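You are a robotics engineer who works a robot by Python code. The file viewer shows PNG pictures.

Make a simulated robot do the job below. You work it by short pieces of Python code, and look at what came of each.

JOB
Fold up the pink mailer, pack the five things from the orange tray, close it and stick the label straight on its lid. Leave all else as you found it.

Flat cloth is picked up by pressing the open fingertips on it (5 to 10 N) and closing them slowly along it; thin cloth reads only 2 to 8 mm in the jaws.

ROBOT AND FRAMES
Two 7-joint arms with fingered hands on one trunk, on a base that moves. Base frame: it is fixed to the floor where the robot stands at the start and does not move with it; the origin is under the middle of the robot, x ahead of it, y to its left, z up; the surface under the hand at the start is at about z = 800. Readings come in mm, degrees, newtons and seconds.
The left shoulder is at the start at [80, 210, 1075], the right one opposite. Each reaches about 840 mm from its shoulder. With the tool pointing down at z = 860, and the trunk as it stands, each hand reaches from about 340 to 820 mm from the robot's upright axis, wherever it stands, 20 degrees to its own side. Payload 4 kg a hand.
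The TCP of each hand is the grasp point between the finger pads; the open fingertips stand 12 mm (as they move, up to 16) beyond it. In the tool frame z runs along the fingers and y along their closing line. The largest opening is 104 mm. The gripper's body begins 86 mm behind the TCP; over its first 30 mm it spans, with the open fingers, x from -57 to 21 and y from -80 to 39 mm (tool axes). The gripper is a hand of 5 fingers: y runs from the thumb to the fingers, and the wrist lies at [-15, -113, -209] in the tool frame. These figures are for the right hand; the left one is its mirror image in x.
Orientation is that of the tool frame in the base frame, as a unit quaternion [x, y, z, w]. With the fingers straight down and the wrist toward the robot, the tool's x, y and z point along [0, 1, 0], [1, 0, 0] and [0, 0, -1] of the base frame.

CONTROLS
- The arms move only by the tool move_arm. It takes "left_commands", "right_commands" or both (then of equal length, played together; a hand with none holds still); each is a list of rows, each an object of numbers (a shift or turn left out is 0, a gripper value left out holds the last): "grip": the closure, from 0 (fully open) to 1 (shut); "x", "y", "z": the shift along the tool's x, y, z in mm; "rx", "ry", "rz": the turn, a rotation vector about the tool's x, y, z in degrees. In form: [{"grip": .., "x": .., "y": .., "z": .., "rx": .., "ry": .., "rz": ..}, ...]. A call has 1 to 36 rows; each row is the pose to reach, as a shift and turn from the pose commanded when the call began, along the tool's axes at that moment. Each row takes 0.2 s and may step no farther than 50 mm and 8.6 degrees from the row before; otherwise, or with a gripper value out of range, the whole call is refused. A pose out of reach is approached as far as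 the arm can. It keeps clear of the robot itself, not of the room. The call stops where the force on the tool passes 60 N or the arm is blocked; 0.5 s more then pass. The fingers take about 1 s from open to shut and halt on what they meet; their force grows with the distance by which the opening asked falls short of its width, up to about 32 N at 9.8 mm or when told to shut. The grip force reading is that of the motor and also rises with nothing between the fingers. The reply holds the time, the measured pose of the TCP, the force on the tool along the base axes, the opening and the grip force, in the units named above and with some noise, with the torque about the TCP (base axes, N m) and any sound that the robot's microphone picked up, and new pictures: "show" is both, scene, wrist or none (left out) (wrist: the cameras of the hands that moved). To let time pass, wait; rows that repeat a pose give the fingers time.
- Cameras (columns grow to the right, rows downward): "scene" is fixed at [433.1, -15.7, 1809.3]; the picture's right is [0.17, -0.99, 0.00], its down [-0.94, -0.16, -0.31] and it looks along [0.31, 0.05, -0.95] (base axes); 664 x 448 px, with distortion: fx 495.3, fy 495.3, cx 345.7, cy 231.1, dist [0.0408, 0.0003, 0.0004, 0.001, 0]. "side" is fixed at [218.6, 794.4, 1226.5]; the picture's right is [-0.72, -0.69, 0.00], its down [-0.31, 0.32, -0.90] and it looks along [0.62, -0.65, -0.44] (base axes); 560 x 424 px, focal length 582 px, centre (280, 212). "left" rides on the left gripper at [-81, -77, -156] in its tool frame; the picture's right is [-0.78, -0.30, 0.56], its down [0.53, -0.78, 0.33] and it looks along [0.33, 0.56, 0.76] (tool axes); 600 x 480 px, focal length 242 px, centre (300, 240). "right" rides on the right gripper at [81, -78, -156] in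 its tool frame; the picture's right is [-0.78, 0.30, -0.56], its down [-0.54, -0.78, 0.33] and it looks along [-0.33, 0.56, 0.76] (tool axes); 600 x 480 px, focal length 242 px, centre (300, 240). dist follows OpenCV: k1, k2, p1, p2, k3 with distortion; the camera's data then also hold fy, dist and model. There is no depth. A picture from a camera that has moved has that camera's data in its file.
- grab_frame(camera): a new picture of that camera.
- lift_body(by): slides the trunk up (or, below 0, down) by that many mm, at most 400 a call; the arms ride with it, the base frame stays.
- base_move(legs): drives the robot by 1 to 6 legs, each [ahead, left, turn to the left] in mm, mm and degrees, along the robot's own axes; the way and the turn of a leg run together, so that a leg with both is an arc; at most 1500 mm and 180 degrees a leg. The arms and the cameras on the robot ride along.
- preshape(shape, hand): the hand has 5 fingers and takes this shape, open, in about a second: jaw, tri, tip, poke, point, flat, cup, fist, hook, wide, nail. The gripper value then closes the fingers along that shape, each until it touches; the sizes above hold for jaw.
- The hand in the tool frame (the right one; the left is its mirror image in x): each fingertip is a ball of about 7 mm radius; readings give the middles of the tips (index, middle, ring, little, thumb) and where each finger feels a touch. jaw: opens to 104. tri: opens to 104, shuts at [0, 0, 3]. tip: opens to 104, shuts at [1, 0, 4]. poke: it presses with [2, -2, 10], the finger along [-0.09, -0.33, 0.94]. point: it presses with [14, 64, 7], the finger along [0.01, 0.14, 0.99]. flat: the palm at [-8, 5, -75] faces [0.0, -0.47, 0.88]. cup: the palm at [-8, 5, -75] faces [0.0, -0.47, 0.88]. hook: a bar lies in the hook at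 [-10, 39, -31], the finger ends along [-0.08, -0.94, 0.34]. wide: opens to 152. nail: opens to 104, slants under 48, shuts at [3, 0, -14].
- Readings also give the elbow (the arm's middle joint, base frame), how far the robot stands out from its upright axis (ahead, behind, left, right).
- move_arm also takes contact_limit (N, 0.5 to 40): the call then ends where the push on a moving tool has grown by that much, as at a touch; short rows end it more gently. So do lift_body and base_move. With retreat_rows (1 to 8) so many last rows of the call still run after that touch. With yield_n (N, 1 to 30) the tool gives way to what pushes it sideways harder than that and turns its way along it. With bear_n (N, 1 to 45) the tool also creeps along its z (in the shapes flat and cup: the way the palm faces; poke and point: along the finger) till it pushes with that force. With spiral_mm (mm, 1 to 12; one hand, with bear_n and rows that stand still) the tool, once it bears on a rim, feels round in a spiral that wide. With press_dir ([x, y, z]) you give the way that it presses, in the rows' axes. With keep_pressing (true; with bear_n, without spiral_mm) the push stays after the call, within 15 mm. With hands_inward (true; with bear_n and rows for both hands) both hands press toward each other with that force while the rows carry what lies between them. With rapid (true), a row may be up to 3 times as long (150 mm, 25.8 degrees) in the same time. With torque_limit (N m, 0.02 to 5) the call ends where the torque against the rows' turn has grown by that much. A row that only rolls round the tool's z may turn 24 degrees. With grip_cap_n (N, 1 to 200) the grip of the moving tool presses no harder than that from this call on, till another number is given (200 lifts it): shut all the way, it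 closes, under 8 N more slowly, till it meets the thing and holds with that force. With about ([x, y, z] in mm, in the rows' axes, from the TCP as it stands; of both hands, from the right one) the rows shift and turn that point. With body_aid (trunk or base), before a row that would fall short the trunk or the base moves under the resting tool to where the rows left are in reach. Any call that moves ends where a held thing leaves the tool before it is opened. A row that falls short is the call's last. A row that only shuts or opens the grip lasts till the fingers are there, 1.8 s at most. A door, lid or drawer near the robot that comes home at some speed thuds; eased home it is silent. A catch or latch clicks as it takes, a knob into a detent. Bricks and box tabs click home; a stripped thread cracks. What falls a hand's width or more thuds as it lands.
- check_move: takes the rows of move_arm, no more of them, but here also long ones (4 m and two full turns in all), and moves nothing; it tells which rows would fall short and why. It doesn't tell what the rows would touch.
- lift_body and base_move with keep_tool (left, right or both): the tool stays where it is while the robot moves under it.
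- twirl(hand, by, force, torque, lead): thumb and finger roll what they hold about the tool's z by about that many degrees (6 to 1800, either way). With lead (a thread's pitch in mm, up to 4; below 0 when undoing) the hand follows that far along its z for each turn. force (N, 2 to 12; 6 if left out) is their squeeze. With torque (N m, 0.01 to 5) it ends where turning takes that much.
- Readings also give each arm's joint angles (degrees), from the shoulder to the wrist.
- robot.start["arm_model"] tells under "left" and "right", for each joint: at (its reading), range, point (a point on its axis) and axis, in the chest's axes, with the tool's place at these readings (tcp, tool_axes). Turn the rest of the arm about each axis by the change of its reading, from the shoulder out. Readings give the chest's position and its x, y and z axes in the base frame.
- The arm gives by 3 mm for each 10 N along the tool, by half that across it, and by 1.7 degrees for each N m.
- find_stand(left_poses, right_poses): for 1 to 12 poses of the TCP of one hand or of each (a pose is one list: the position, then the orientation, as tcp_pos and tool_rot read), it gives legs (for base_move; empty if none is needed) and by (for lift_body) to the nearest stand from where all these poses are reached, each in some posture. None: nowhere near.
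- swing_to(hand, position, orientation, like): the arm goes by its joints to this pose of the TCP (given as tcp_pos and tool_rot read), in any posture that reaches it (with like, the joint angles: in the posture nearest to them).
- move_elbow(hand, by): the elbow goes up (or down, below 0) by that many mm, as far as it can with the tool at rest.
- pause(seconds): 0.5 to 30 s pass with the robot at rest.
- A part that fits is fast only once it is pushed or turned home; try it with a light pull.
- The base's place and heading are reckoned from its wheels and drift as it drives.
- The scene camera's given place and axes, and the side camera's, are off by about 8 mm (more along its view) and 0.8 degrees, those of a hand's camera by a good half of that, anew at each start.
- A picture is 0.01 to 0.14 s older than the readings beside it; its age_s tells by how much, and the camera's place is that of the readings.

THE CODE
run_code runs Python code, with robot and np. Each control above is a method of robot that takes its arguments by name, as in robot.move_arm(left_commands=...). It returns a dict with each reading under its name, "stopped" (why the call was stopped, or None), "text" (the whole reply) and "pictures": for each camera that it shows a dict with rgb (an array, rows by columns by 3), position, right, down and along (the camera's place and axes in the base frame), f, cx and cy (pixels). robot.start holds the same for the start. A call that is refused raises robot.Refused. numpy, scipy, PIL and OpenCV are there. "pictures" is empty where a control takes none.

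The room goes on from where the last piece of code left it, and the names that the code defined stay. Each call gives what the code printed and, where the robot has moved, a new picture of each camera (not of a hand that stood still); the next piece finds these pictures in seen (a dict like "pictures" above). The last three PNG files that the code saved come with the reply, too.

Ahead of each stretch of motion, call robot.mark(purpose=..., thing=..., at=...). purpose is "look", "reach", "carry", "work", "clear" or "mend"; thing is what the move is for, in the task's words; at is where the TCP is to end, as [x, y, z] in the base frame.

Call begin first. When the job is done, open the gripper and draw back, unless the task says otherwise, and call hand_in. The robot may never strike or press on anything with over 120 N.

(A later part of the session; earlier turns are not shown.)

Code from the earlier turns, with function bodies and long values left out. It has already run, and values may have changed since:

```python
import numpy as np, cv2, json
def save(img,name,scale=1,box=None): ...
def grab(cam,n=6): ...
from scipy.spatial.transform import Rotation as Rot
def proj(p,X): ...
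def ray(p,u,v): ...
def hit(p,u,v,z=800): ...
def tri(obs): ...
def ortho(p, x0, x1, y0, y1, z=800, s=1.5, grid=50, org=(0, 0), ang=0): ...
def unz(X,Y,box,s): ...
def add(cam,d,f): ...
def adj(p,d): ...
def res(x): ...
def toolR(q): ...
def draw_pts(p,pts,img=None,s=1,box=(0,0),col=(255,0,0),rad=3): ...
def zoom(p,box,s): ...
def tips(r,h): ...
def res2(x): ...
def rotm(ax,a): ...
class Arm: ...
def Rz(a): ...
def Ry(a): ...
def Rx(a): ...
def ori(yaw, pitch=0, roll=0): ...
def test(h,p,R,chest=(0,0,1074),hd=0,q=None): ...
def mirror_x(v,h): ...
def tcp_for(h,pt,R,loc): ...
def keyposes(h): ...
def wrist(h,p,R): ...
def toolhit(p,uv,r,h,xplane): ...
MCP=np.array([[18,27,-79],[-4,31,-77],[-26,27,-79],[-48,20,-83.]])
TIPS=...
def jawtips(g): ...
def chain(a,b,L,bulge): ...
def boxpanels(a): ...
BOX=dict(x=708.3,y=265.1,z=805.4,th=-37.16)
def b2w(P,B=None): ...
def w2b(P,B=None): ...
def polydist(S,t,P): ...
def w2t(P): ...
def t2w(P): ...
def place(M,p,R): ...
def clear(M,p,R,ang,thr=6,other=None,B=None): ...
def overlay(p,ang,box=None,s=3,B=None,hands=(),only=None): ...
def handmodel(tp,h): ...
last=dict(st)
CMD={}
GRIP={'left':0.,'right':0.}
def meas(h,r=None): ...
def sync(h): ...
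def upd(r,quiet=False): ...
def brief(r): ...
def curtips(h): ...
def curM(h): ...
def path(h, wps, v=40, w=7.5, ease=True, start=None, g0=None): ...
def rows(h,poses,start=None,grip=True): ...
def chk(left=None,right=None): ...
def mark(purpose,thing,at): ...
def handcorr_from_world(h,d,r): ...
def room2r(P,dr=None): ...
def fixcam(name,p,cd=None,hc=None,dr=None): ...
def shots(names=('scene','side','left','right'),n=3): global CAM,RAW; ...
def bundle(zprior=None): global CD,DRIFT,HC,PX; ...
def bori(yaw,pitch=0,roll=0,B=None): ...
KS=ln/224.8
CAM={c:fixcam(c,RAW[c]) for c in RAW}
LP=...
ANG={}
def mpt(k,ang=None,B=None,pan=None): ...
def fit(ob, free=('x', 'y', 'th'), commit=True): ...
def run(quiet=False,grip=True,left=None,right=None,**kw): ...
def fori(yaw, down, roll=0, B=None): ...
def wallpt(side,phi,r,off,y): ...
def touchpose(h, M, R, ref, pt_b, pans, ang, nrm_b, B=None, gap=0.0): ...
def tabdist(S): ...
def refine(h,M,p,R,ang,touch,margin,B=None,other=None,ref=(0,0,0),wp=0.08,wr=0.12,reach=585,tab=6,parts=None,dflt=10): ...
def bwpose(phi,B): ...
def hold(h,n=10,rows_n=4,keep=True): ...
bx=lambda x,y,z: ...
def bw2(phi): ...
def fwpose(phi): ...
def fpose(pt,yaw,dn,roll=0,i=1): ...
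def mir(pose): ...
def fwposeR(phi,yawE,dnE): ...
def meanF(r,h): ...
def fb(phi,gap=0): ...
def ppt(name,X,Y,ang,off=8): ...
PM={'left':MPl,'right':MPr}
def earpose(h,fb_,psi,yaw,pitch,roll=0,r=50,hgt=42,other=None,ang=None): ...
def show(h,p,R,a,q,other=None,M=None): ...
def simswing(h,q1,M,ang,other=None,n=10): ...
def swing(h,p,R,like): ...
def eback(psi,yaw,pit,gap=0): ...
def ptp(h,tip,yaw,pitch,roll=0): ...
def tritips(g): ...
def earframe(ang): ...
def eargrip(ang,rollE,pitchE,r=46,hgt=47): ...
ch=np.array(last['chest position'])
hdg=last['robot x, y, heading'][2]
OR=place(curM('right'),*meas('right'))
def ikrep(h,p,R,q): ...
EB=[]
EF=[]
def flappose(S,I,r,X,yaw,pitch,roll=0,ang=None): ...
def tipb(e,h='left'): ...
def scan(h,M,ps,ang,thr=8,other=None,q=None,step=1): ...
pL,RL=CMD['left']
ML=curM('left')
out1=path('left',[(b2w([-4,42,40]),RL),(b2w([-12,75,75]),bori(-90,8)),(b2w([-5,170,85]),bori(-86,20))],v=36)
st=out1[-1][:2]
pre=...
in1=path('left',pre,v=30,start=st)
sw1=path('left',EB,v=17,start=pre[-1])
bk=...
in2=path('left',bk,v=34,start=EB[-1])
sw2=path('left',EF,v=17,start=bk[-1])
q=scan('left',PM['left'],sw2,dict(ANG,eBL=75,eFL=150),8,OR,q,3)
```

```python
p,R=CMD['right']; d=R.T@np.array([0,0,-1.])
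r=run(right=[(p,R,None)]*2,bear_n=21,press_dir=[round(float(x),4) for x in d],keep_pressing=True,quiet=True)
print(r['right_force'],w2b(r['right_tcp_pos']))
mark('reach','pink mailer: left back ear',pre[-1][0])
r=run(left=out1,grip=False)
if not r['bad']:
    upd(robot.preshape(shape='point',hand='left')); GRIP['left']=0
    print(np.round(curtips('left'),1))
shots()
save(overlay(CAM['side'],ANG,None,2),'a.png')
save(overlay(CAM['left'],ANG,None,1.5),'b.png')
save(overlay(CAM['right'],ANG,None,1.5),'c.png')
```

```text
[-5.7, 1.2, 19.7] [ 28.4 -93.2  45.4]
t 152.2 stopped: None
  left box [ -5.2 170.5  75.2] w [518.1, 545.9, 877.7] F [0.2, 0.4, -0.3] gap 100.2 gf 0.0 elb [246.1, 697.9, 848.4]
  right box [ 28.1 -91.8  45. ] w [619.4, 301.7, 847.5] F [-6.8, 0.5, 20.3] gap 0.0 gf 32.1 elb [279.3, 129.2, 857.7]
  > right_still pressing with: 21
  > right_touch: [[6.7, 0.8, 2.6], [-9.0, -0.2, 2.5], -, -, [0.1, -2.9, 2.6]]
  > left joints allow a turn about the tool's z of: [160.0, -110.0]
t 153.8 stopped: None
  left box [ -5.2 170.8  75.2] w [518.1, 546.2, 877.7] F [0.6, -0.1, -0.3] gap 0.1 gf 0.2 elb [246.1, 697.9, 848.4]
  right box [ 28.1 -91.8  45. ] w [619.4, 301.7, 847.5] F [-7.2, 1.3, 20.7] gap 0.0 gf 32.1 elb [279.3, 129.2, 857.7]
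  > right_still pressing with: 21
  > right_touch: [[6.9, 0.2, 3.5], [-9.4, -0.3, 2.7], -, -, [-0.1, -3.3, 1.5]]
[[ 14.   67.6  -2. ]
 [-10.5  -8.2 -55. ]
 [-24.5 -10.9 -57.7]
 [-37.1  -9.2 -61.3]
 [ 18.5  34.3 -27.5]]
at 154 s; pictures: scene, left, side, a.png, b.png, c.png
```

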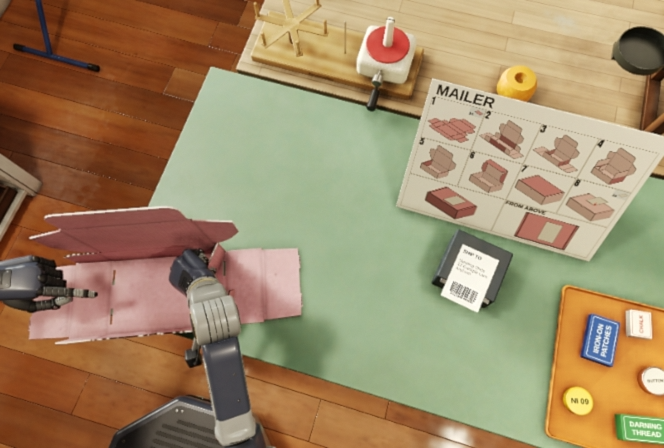

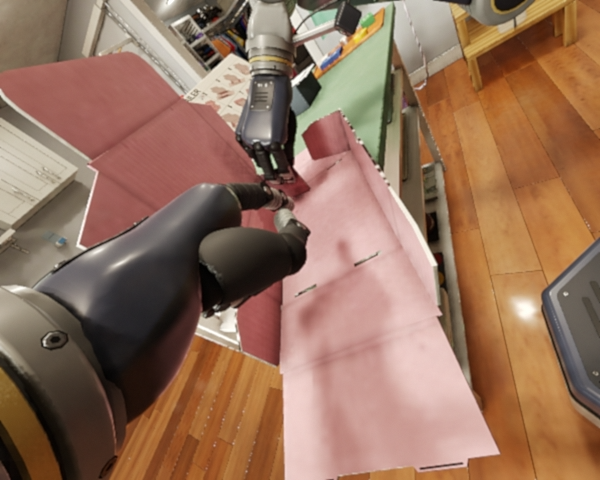

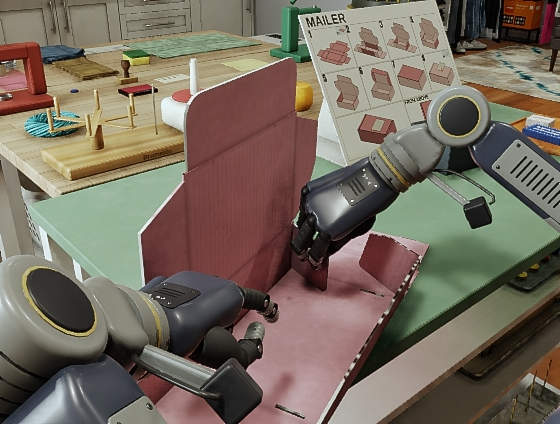

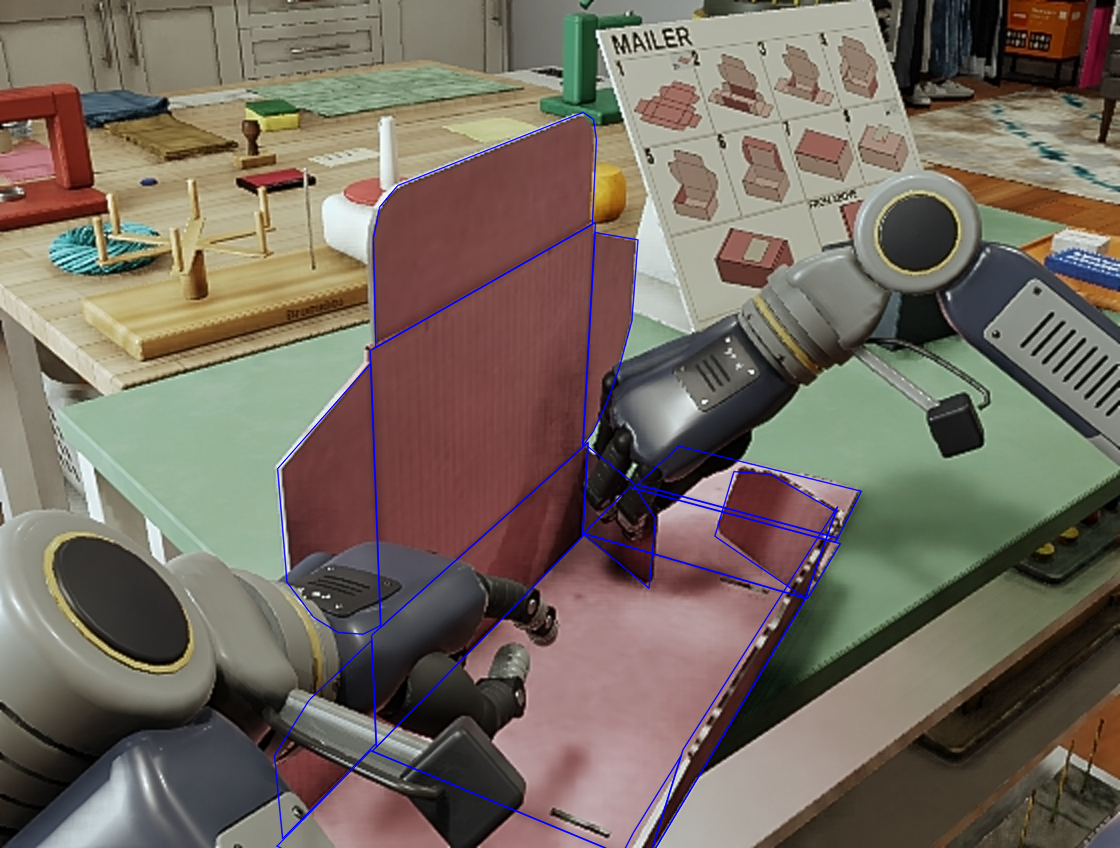

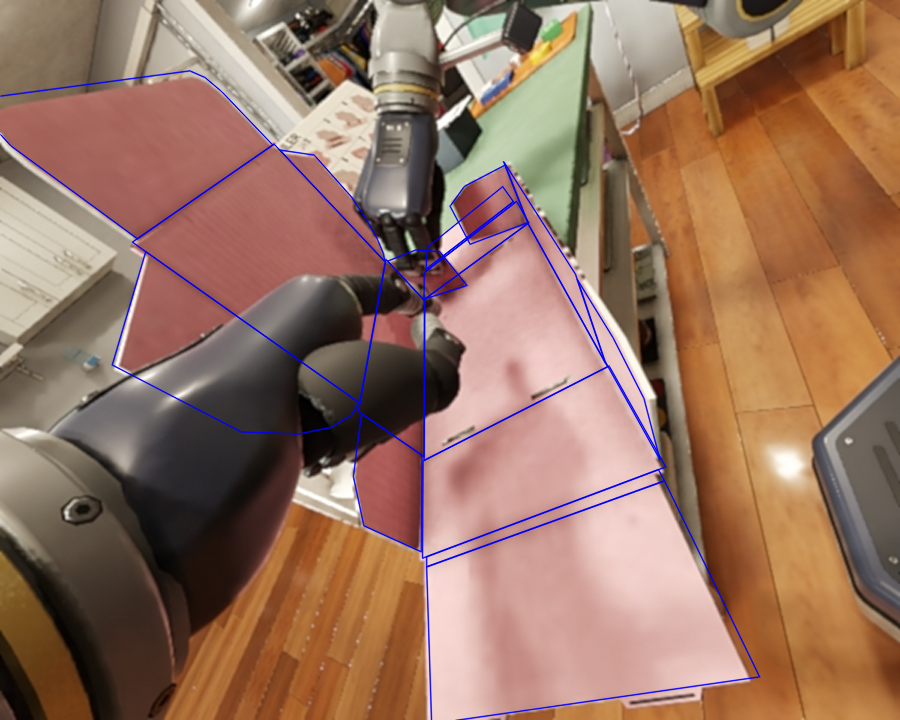

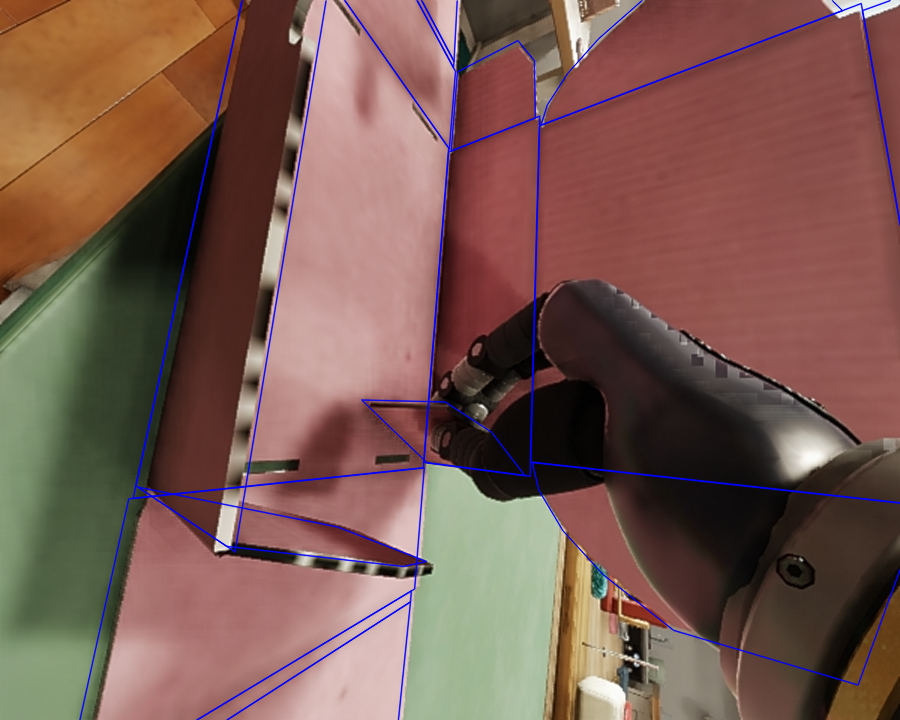

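```python
print(np.degrees(Rot.from_matrix(meas('left')[1]@CMD['left'][1].T).as_rotvec()))
sync('left')
in1=path('left',pre,v=30)
sw1=path('left',EB,v=17,start=pre[-1])
scan('left',PM['left'],in1,ANG,8,OR,None,3)
chk(left=in1+sw1)
```

```text
[0.5 0.7 0.1]
0 [2, 182, 69] [73, 30, -54, 106, 82, -93, -54]  
3 [44, 248, 34] [81, 34, -57, 87, 94, -92, -74]  
6 [107, 250, 3] [69, 40, -51, 64, 102, -89, -88]  
check: every row is in reach
left fingertips at the last pose, as now bent (base frame): [[581.0, 474.0, 841.0], [519.0, 538.0, 875.0], [523.0, 552.0, 876.0], [529.0, 563.0, 881.0], [546.0, 490.0, 859.0]]
at 154 s; pictures: scene, side
```

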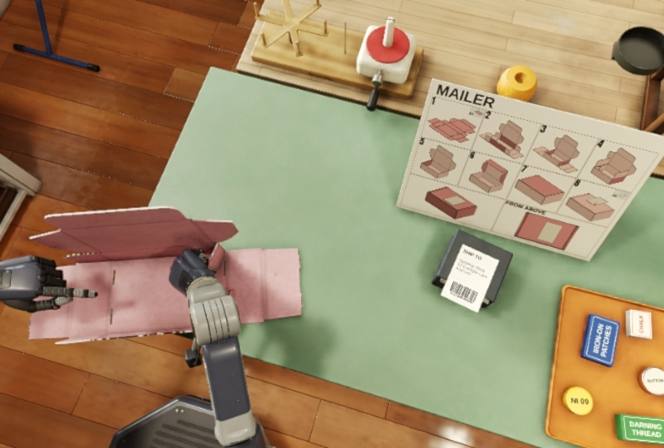

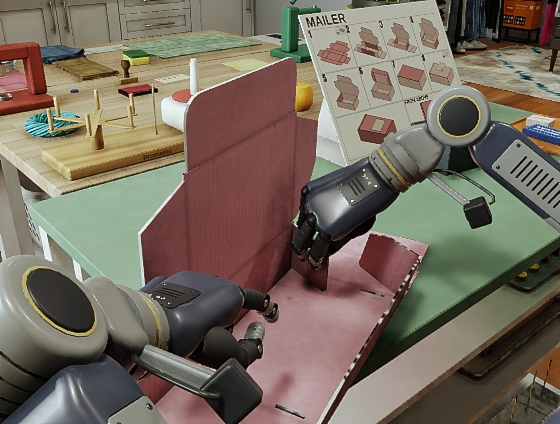

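```python
TP_R=TIPS['point'].copy(); TIPS['point']=curtips('left').copy(); PM['left']=curM('left')
EB=[]
for psi,yaw,pitch,r_ in [(0,85,35,58),(25,78,35,57),(55,62,32,55),(90,50,26,52),(115,45,20,50),(135,45,14,50)]:
    p,R,x,a=earpose('left','B',psi,yaw,pitch,r=r_,hgt=38,other=OR); EB.append((p,R))
pre=[ptp('left',[40,200,62],85,30),ptp('left',[68,210,46],85,34),ptp('left',[97,208,42],85,35),ptp('left',[101,182,39],85,35)]
in1=path('left',pre,v=30)
r=run(left=in1,grip=False,quiet=True)
print(r['left_force'],r['left_touch'] if 'left_touch' in r else None,tipb(meas('left')))
if not r['bad'] and np.linalg.norm(r['left_force'])<2.5:
    mark('work','pink mailer: fold the left back ear in',EB[-1][0])
    r=run(left=path('left',EB,v=17),grip=False)
shots()
A2=dict(ANG,eBL=135)
save(overlay(CAM['side'],A2,None,2),'a.png')
save(overlay(CAM['left'],A2,None,1.5),'b.png')
save(overlay(CAM['right'],A2,None,1.5),'c.png')
```

```text
[0.1, -0.9, -0.1] None [100.8 180.4  37.8]
t 158.8 stopped: None
  left box [ -0.2 149.5  21.5] w [528.5, 527.0, 824.0] F [-6.8, 14.3, 2.4] gap 95.9 gf 0.1 elb [145.9, 561.8, 831.5]
  right box [ 32.7 -97.3  44.8] w [625.3, 297.6, 847.3] F [6.2, -7.3, 20.4] gap 0.0 gf 32.2 elb [278.6, 126.9, 858.0]
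  > left_touch: [[-15.2, 55.6, 1.6], -, -, -, -]
  > right_still pressing with: 21
  > right_touch: [[7.4, 1.5, 3.0], [-7.8, -1.5, 1.8], -, -, [-0.3, -3.8, 3.0]]
  > left joints allow a turn about the tool's z of: [230.0, -130.0]
at 159 s; pictures: scene, right, left, side, a.png, b.png, c.png
```

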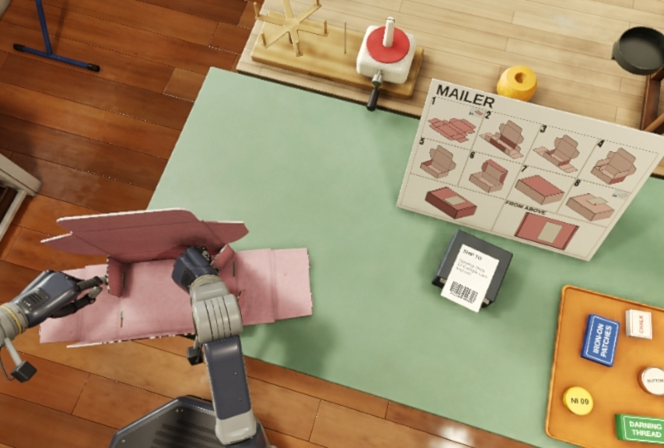

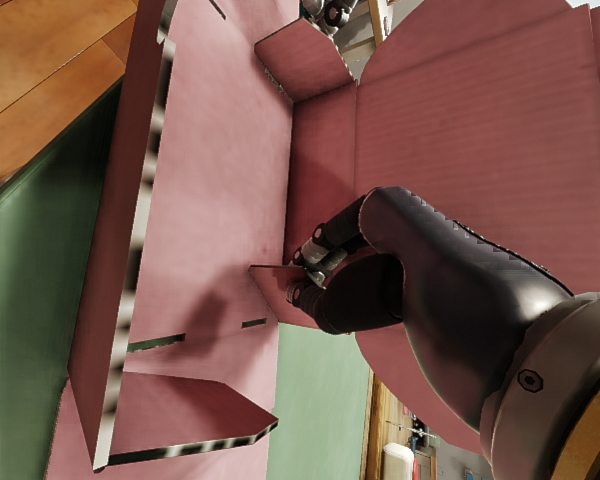

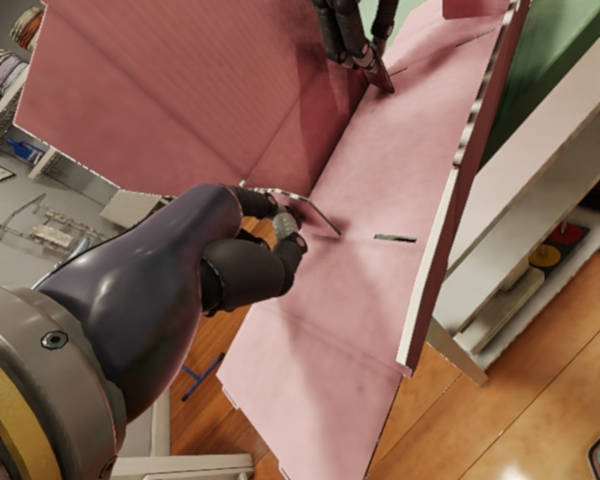

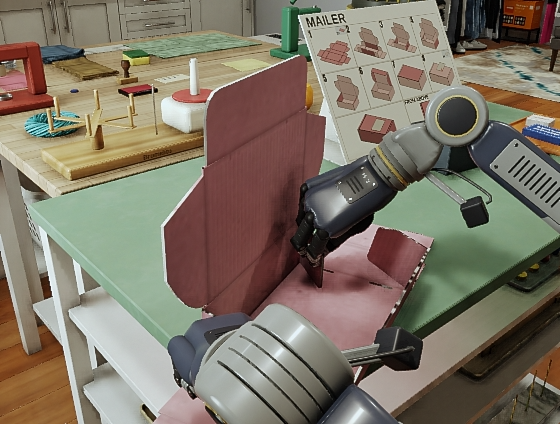

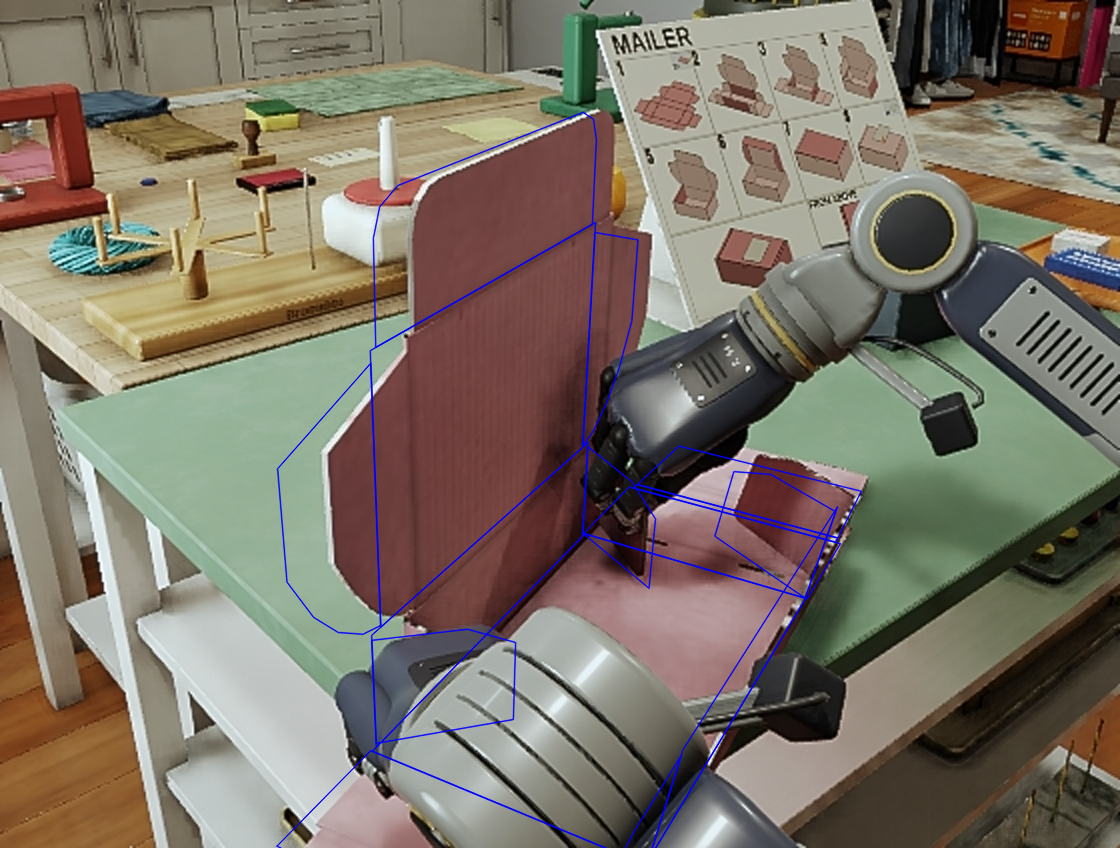

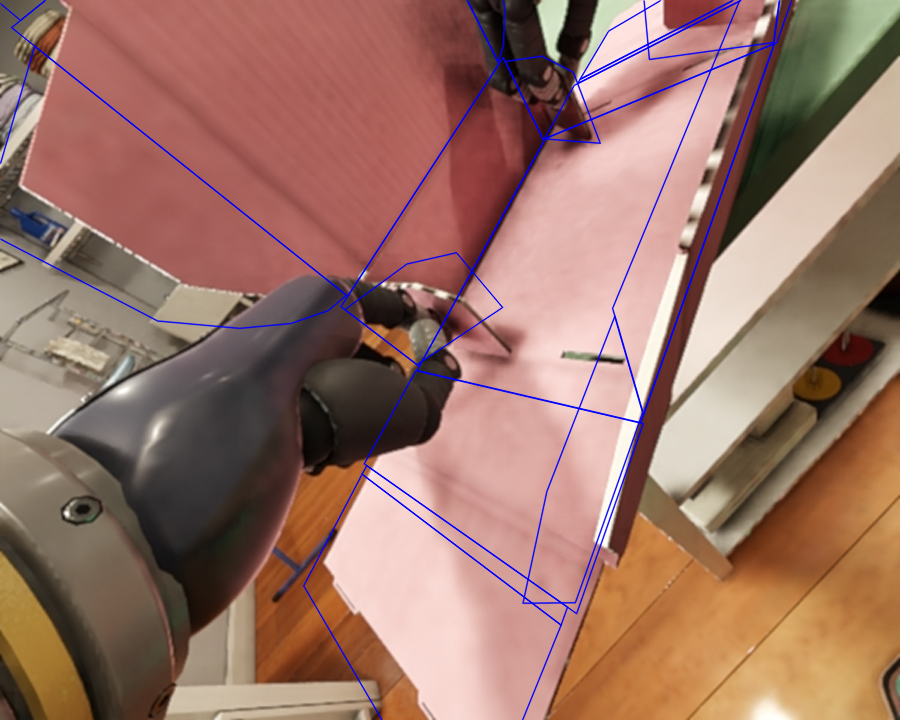

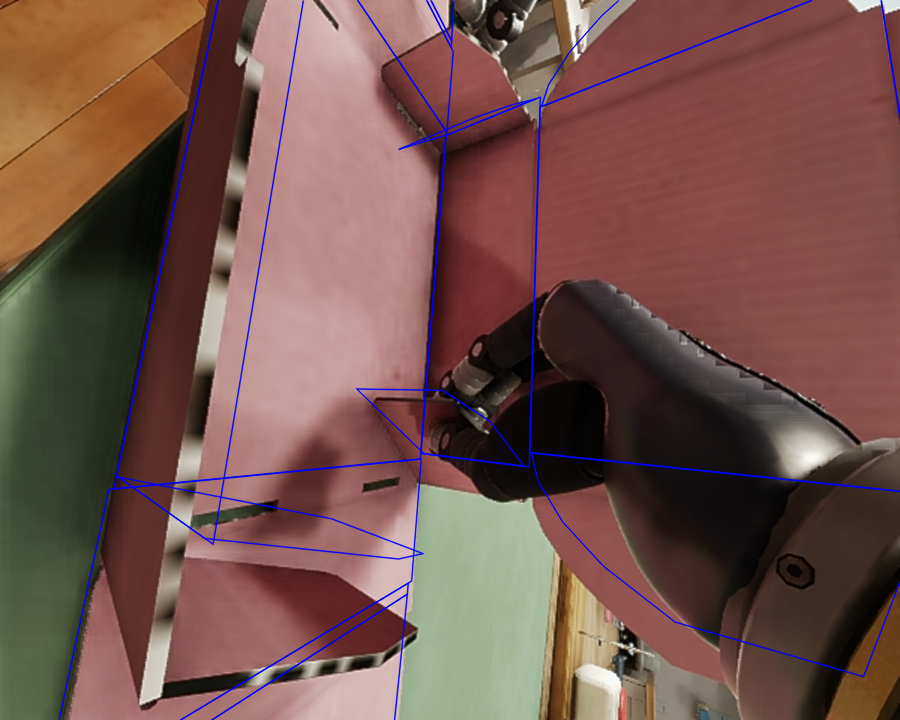

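```python
p,R=CMD['left']; u=Rz(BOX['th'])@np.array([-0.15,0.99,0])
mark('mend','pink mailer: ease off the caught left back ear',p+u*10)
r=run(left=[(p+u*5,R,None),(p+u*10,R,None),(p+u*10,R,None)],grip=False)
print(tipb(meas('left')),np.round(curtips('left')[0],1))
shots()
print({k:v for k,v in LP.items()})
save(zoom(CAM['side'],(130,40,470,400),3),'a.png')
save(zoom(CAM['scene'],(20,190,330,370),4),'b.png')
save(zoom(CAM['left'],(180,0,540,330),3),'c.png')
```

```text
t 160.0 stopped: None
  left box [ -0.7 157.5  15.3] w [525.9, 534.6, 817.8] F [-6.9, 14.3, -5.8] gap 0.1 gf 0.1 elb [146.9, 558.1, 829.8]
  right box [  34.1 -100.1   45.6] w [627.4, 295.3, 848.1] F [8.2, -8.8, 21.2] gap 0.0 gf 32.0 elb [278.6, 126.9, 858.0]
  > left_touch: [[-18.8, 70.6, 4.9], -, -, -, -]
  > right_still pressing with: 21
  > right_touch: [[7.5, 0.6, 3.4], [-9.4, -3.4, 1.0], -, -, [-0.7, -3.5, 3.0]]
  > left joints allow a turn about the tool's z of: [230.0, -130.0]
[ 37.  102.4  33. ] [13.8 63.5  1. ]
{'sLF': ('base', -40.5, 112.4), 'sLB': ('base', 40.5, 112.4), 'sRF': ('base', -40.5, -112.4), 'sRB': ('base', 40.5, -112.4), 'iLF': ('IL', -71, 267), 'iLB': ('IL', 71, 267), 'iRF': ('IR', -71, -267), 'iRB': ('IR', 71, -267), 'wR': ('wR', 268, -171), 'wL': ('wL', 268, 171), 'wL2': ('wL', 213, 171), 'wR2': ('wR', 213, -171), 'eLF': ('eFL', -130, 188), 'eLB': ('eBL', 130, 188), 'eRF': ('eFR', -130, -188), 'eRB': ('eBR', 130, -188), 'eLF2': ('eFL', -143, 163), 'eLB2': ('eBL', 143, 163), 'eRF2': ('eFR', -143, -163), 'eRB2': ('eBR', 143, -163), 'eLF0': ('eFL', -80, 188), 'eLB0': ('eBL', 80, 188), 'eRF0': ('eFR', -80, -188), 'eRB0': ('eBR', 80, -188), 'nL': ('F', -148.5, 10.5), 'nR': ('F', -148.5, -10.5), 'fL': ('F', -148.5, 115.5), 'fR': ('F', -148.5, -115.5), 'bL': ('B', 148, 115.5), 'bR': ('B',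 148, -115.5), 'lidL': ('lid', 296, 108), 'lidR': ('lid', 296, -108), 'hL': ('lid', 149, 108), 'hR': ('lid', 149, -108), 'tL': ('tuck', 363, 85), 'tR': ('tuck', 363, -85), 'oLF': ('SL', -77.5, 191), 'oLB': ('SL', 77.5, 191), 'oRF': ('SR', -77.5, -191), 'oRB': ('SR', 77.5, -191), 'FL': ('base', -78, 116.5), 'FR': ('base', -78, -116.5), 'BL': ('base', 78, 116.5), 'BR': ('base', 78, -116.5), 'spot': ('base', 45, -52), 'spot2': ('IR', 18.5, -218.5)}
at 160 s; pictures: scene, left, side, a.png, b.png, c.png
```

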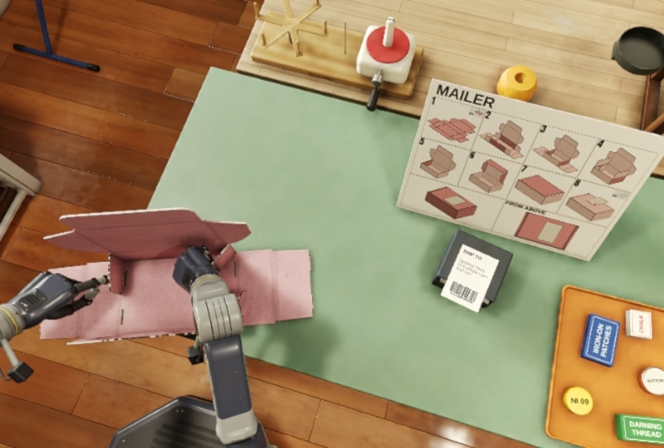

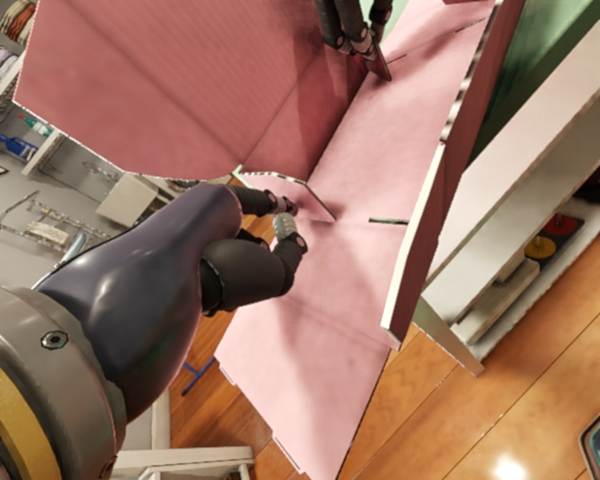

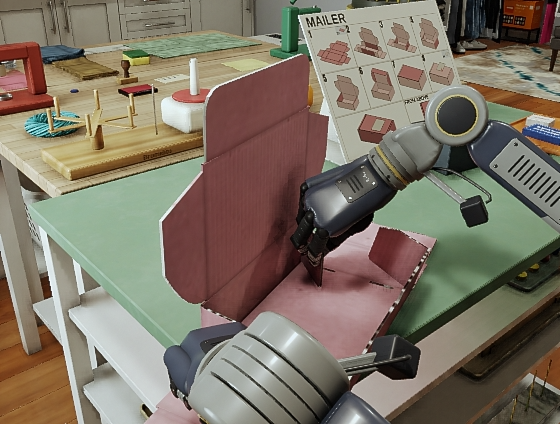

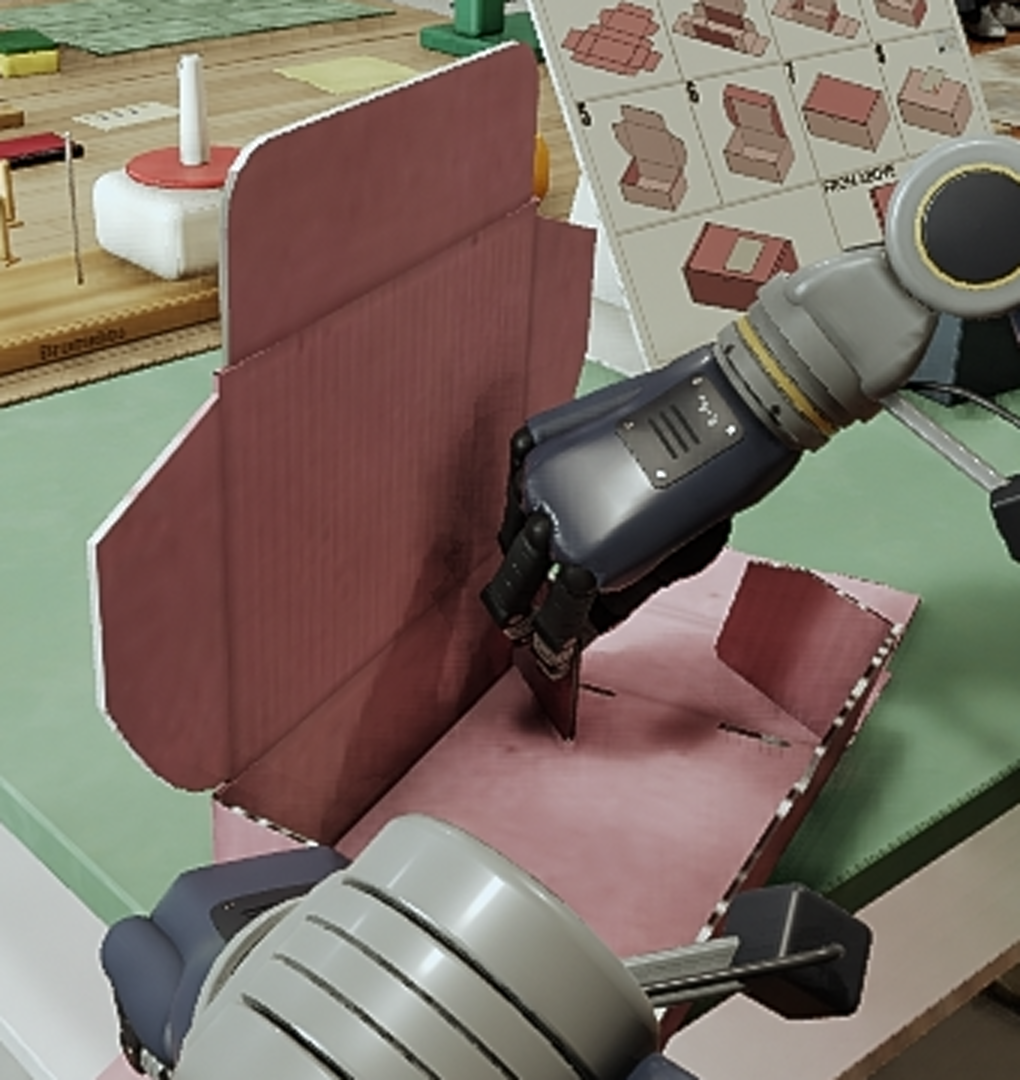

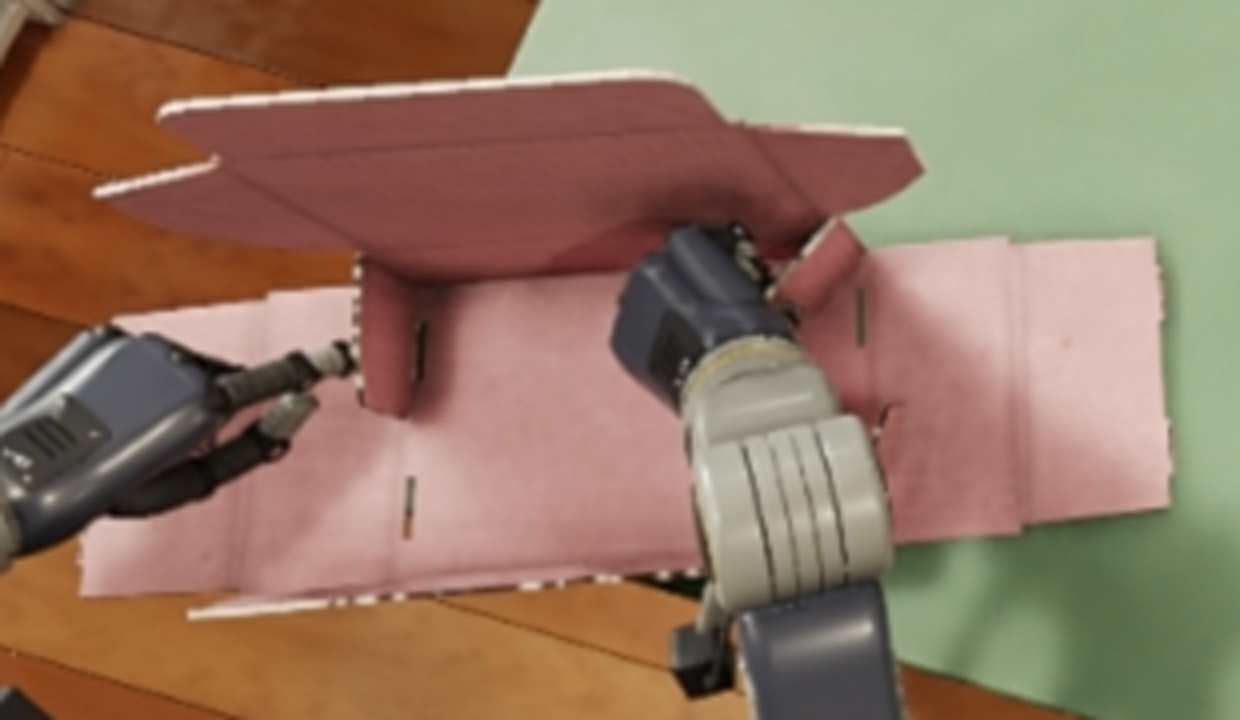

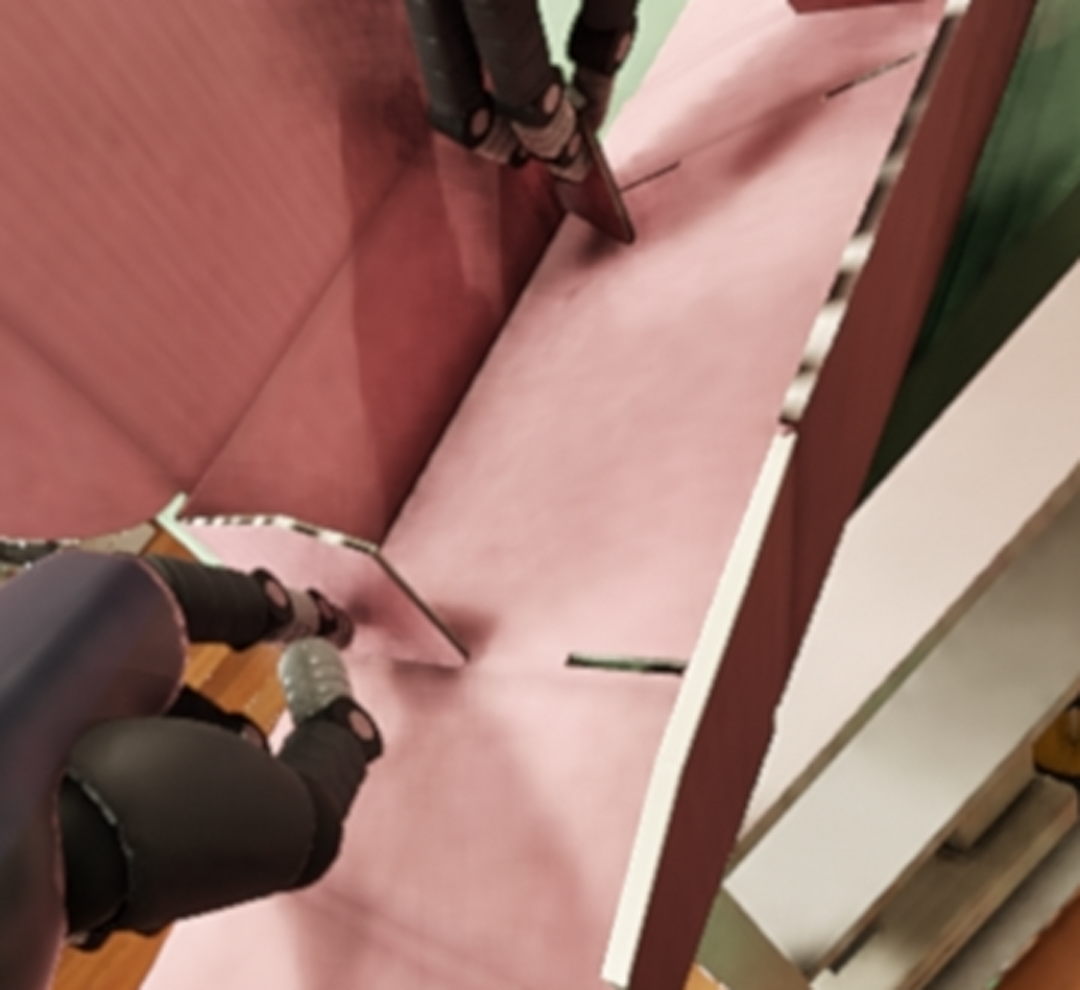

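```python
BOX0=dict(BOX)
fit([('scene',(20,190,330,370),4,{'sLF':(409,507),'sLB':(420,351),'sRB':(861,317),'iRB':(1153,238),'iRF':(1168,506),'oRB':(1007,237),'oRF':(1020,532),'oLB':(268,292),'eLB0':(405,416),'lidL':(218,158),'wR':(906,131),'wL':(97,192)}),
     ('side',(130,40,470,400),3,{'sRF':(755,735),'iRF':(921,597),'lidL':(218,374),'lidR':(537,200),'wR':(596,231),'wL':(92,541),'eRB0':(571,739),'eRF':(749,563)}),
     ('left',(180,0,540,330),3,{'eLB0':(466,659),'eLB':(378,548),'eLB2':(283,521),'eRB0':(630,240),'sRF':(872,76)})],free=('x','y','th','B','lid','eBL','eBR','F','eFR','SL'))
print(tipb(meas('left')),w2b(tips(last,'left'))[0], tipb(CMD['left']))
print(w2b(tips(last,'right')))
save(overlay(CAM['side'],ANG,(130,40,470,400),3),'a.png')
save(overlay(CAM['scene'],ANG,(20,190,330,370),4),'b.png')
save(overlay(CAM['left'],ANG,(180,0,540,330),3),'c.png')
```

```text
{'x': 573.6, 'y': 359.3, 'th': 14.8, 'B': 92.9, 'lid': -0.8, 'eBL': 87.9, 'eBR': 134.4, 'F': 85.1, 'eFR': 59.4, 'SL': 1.6} res {'sc:lidL': (-2.1, 0.5), 'si:lidL': (-0.2, 1.5), 'si:wR': (0.7, -1.7), 'si:wL': (-2.0, 1.8), 'si:eRB0': (-1.4, 2.0), 'le:eLB0': (2.8, 0.4), 'le:eLB2': (-0.4, -2.0), 'le:sRF': (2.4, -4.3)}
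[ 36.8 126.9  33. ] [ 34.5 129.3  29.1] [ 32.9 122.2  37.3]
[[ 34.  -69.1  38.6]
 [ 44.9 -80.   49.5]
 [ 23.6 -74.1 114. ]
 [ 29.6 -79.5 124.8]
 [ 32.7 -82.7  43.7]]
at 160 s; pictures: a.png, b.png, c.png
```

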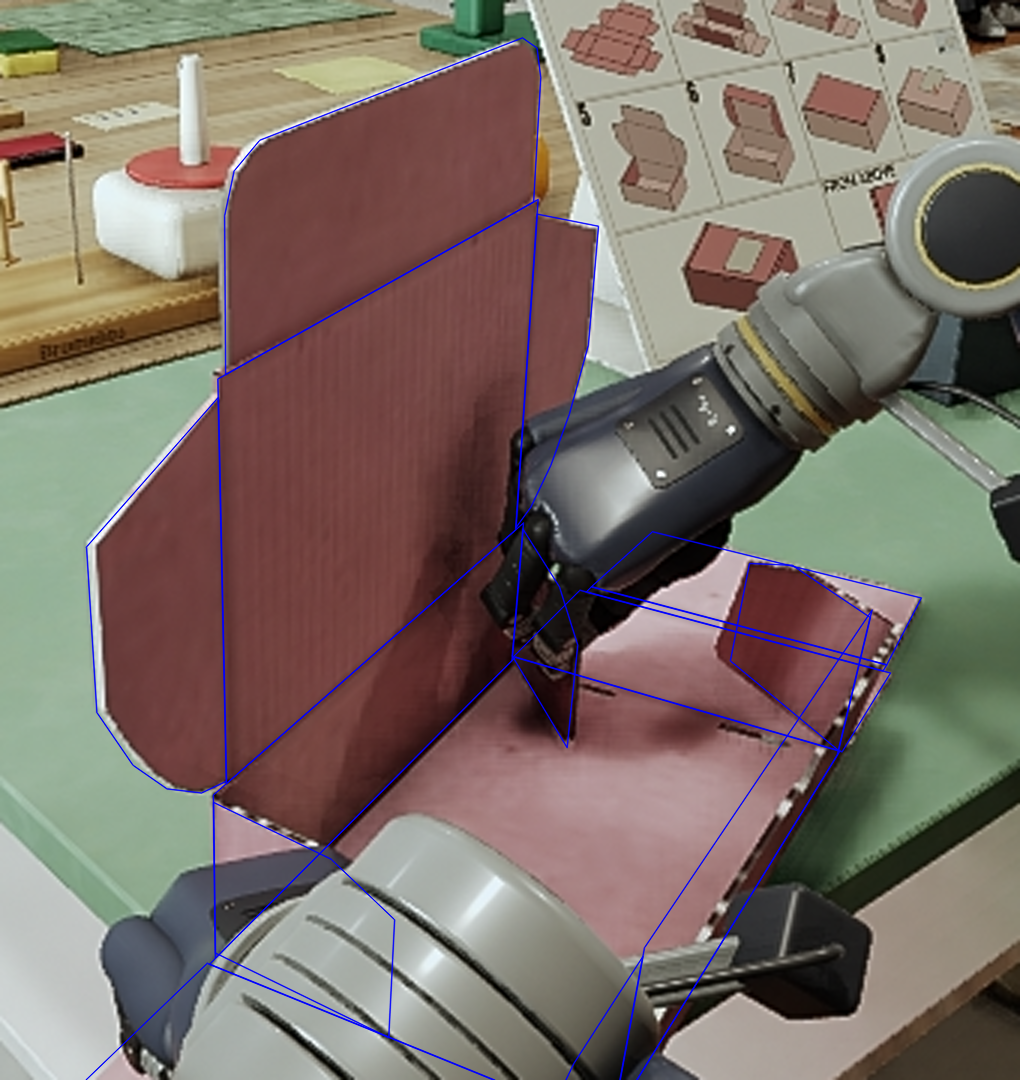

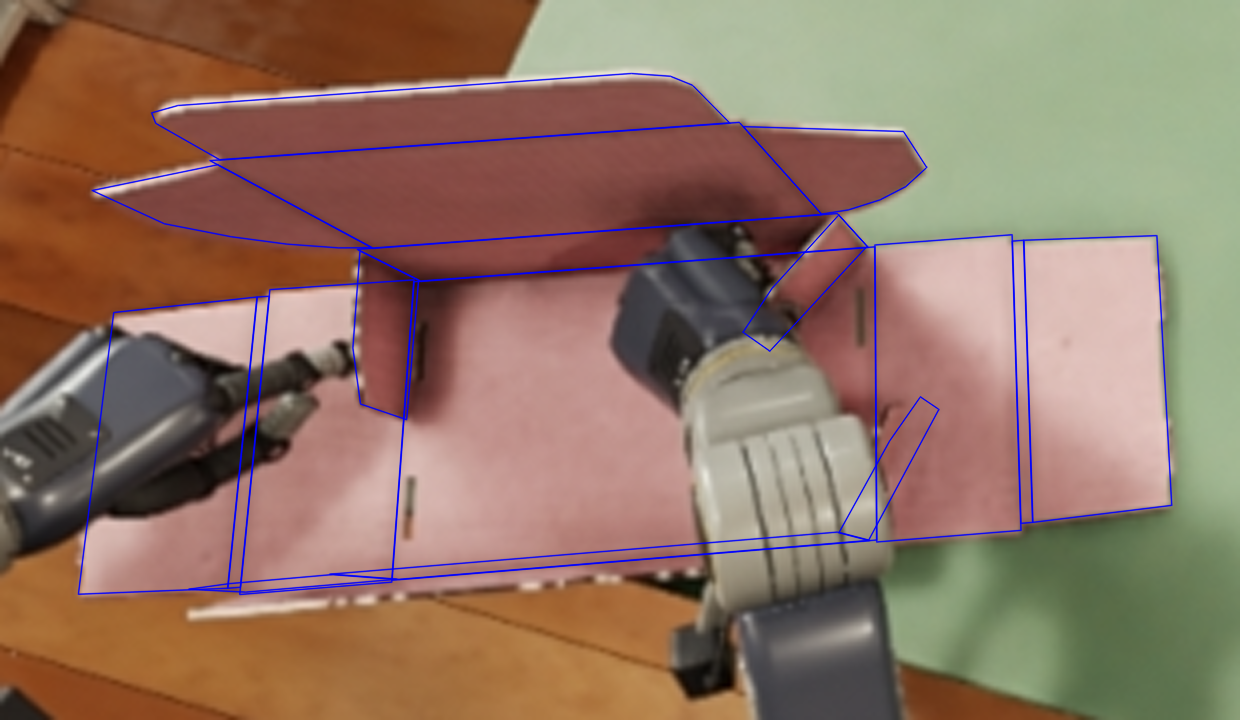

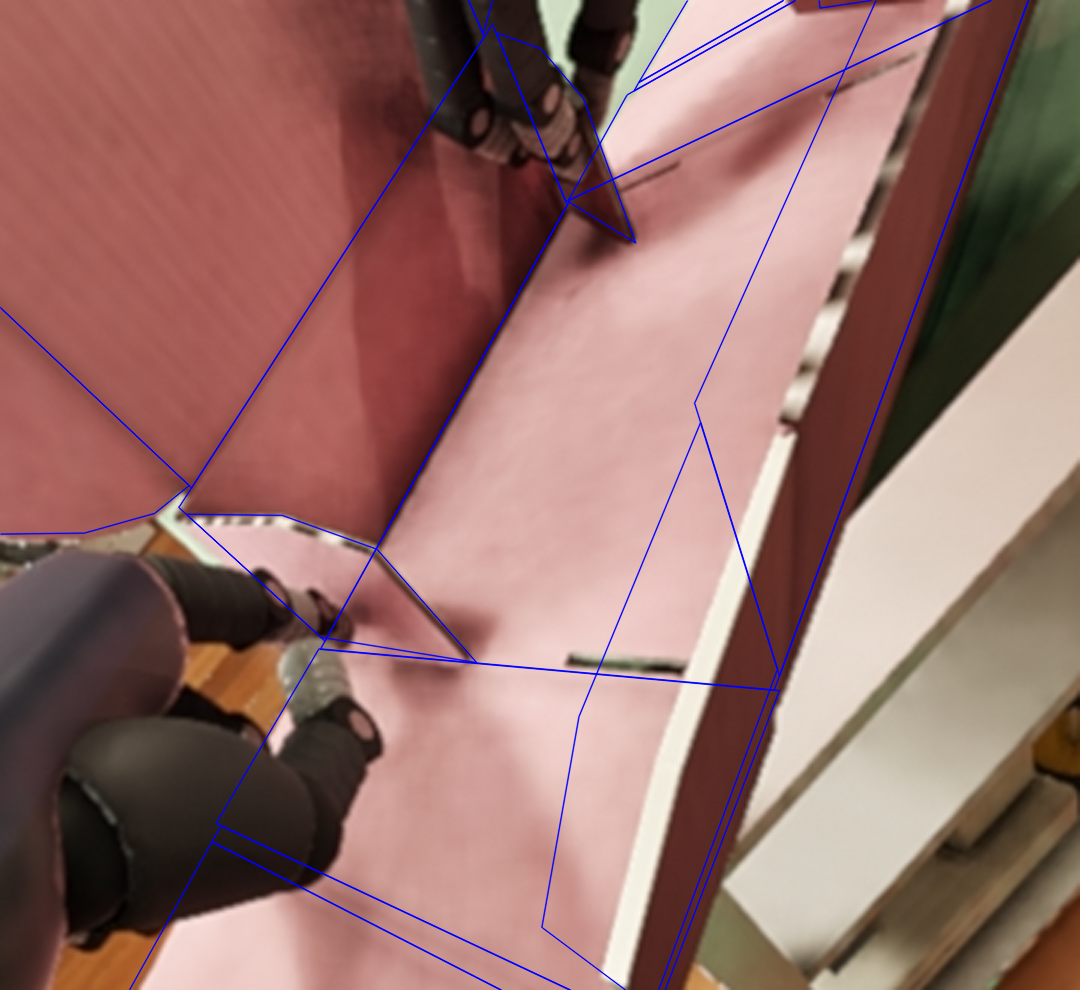

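```python
ANG.update(F=77,eFR=73,SL=0)
w1=ptp('left',[27,150,39],50,18)
mark('clear','pink mailer: left back ear',w1[0])
r=run(left=path('left',[w1],v=12),grip=False)
shots()
save(overlay(CAM['side'],ANG,(130,40,470,400),3),'a.png')
save(overlay(CAM['scene'],ANG,(20,190,330,370),4),'b.png')
save(overlay(CAM['left'],ANG,(180,0,540,330),3),'c.png')
```

```text
t 162.0 stopped: None
  left box [ -4.4 206.1  15.6] w [516.8, 557.5, 818.1] F [0.4, -0.5, 0.2] gap 96.0 gf 0.1 elb [149.9, 550.2, 831.1]
  right box [ 35.9 -75.1  44.8] w [627.4, 295.9, 847.3] F [5.9, -7.4, 22.5] gap 0.0 gf 32.2 elb [278.6, 126.9, 858.0]
  > right_still pressing with: 21
  > right_touch: [[8.7, 1.2, 4.0], [-9.0, -2.8, 1.0], -, -, [-1.6, -3.7, 3.1]]
  > left joints allow a turn about the tool's z of: [230.0, -140.0]
at 162 s; pictures: scene, left, side, a.png, b.png, c.png
```

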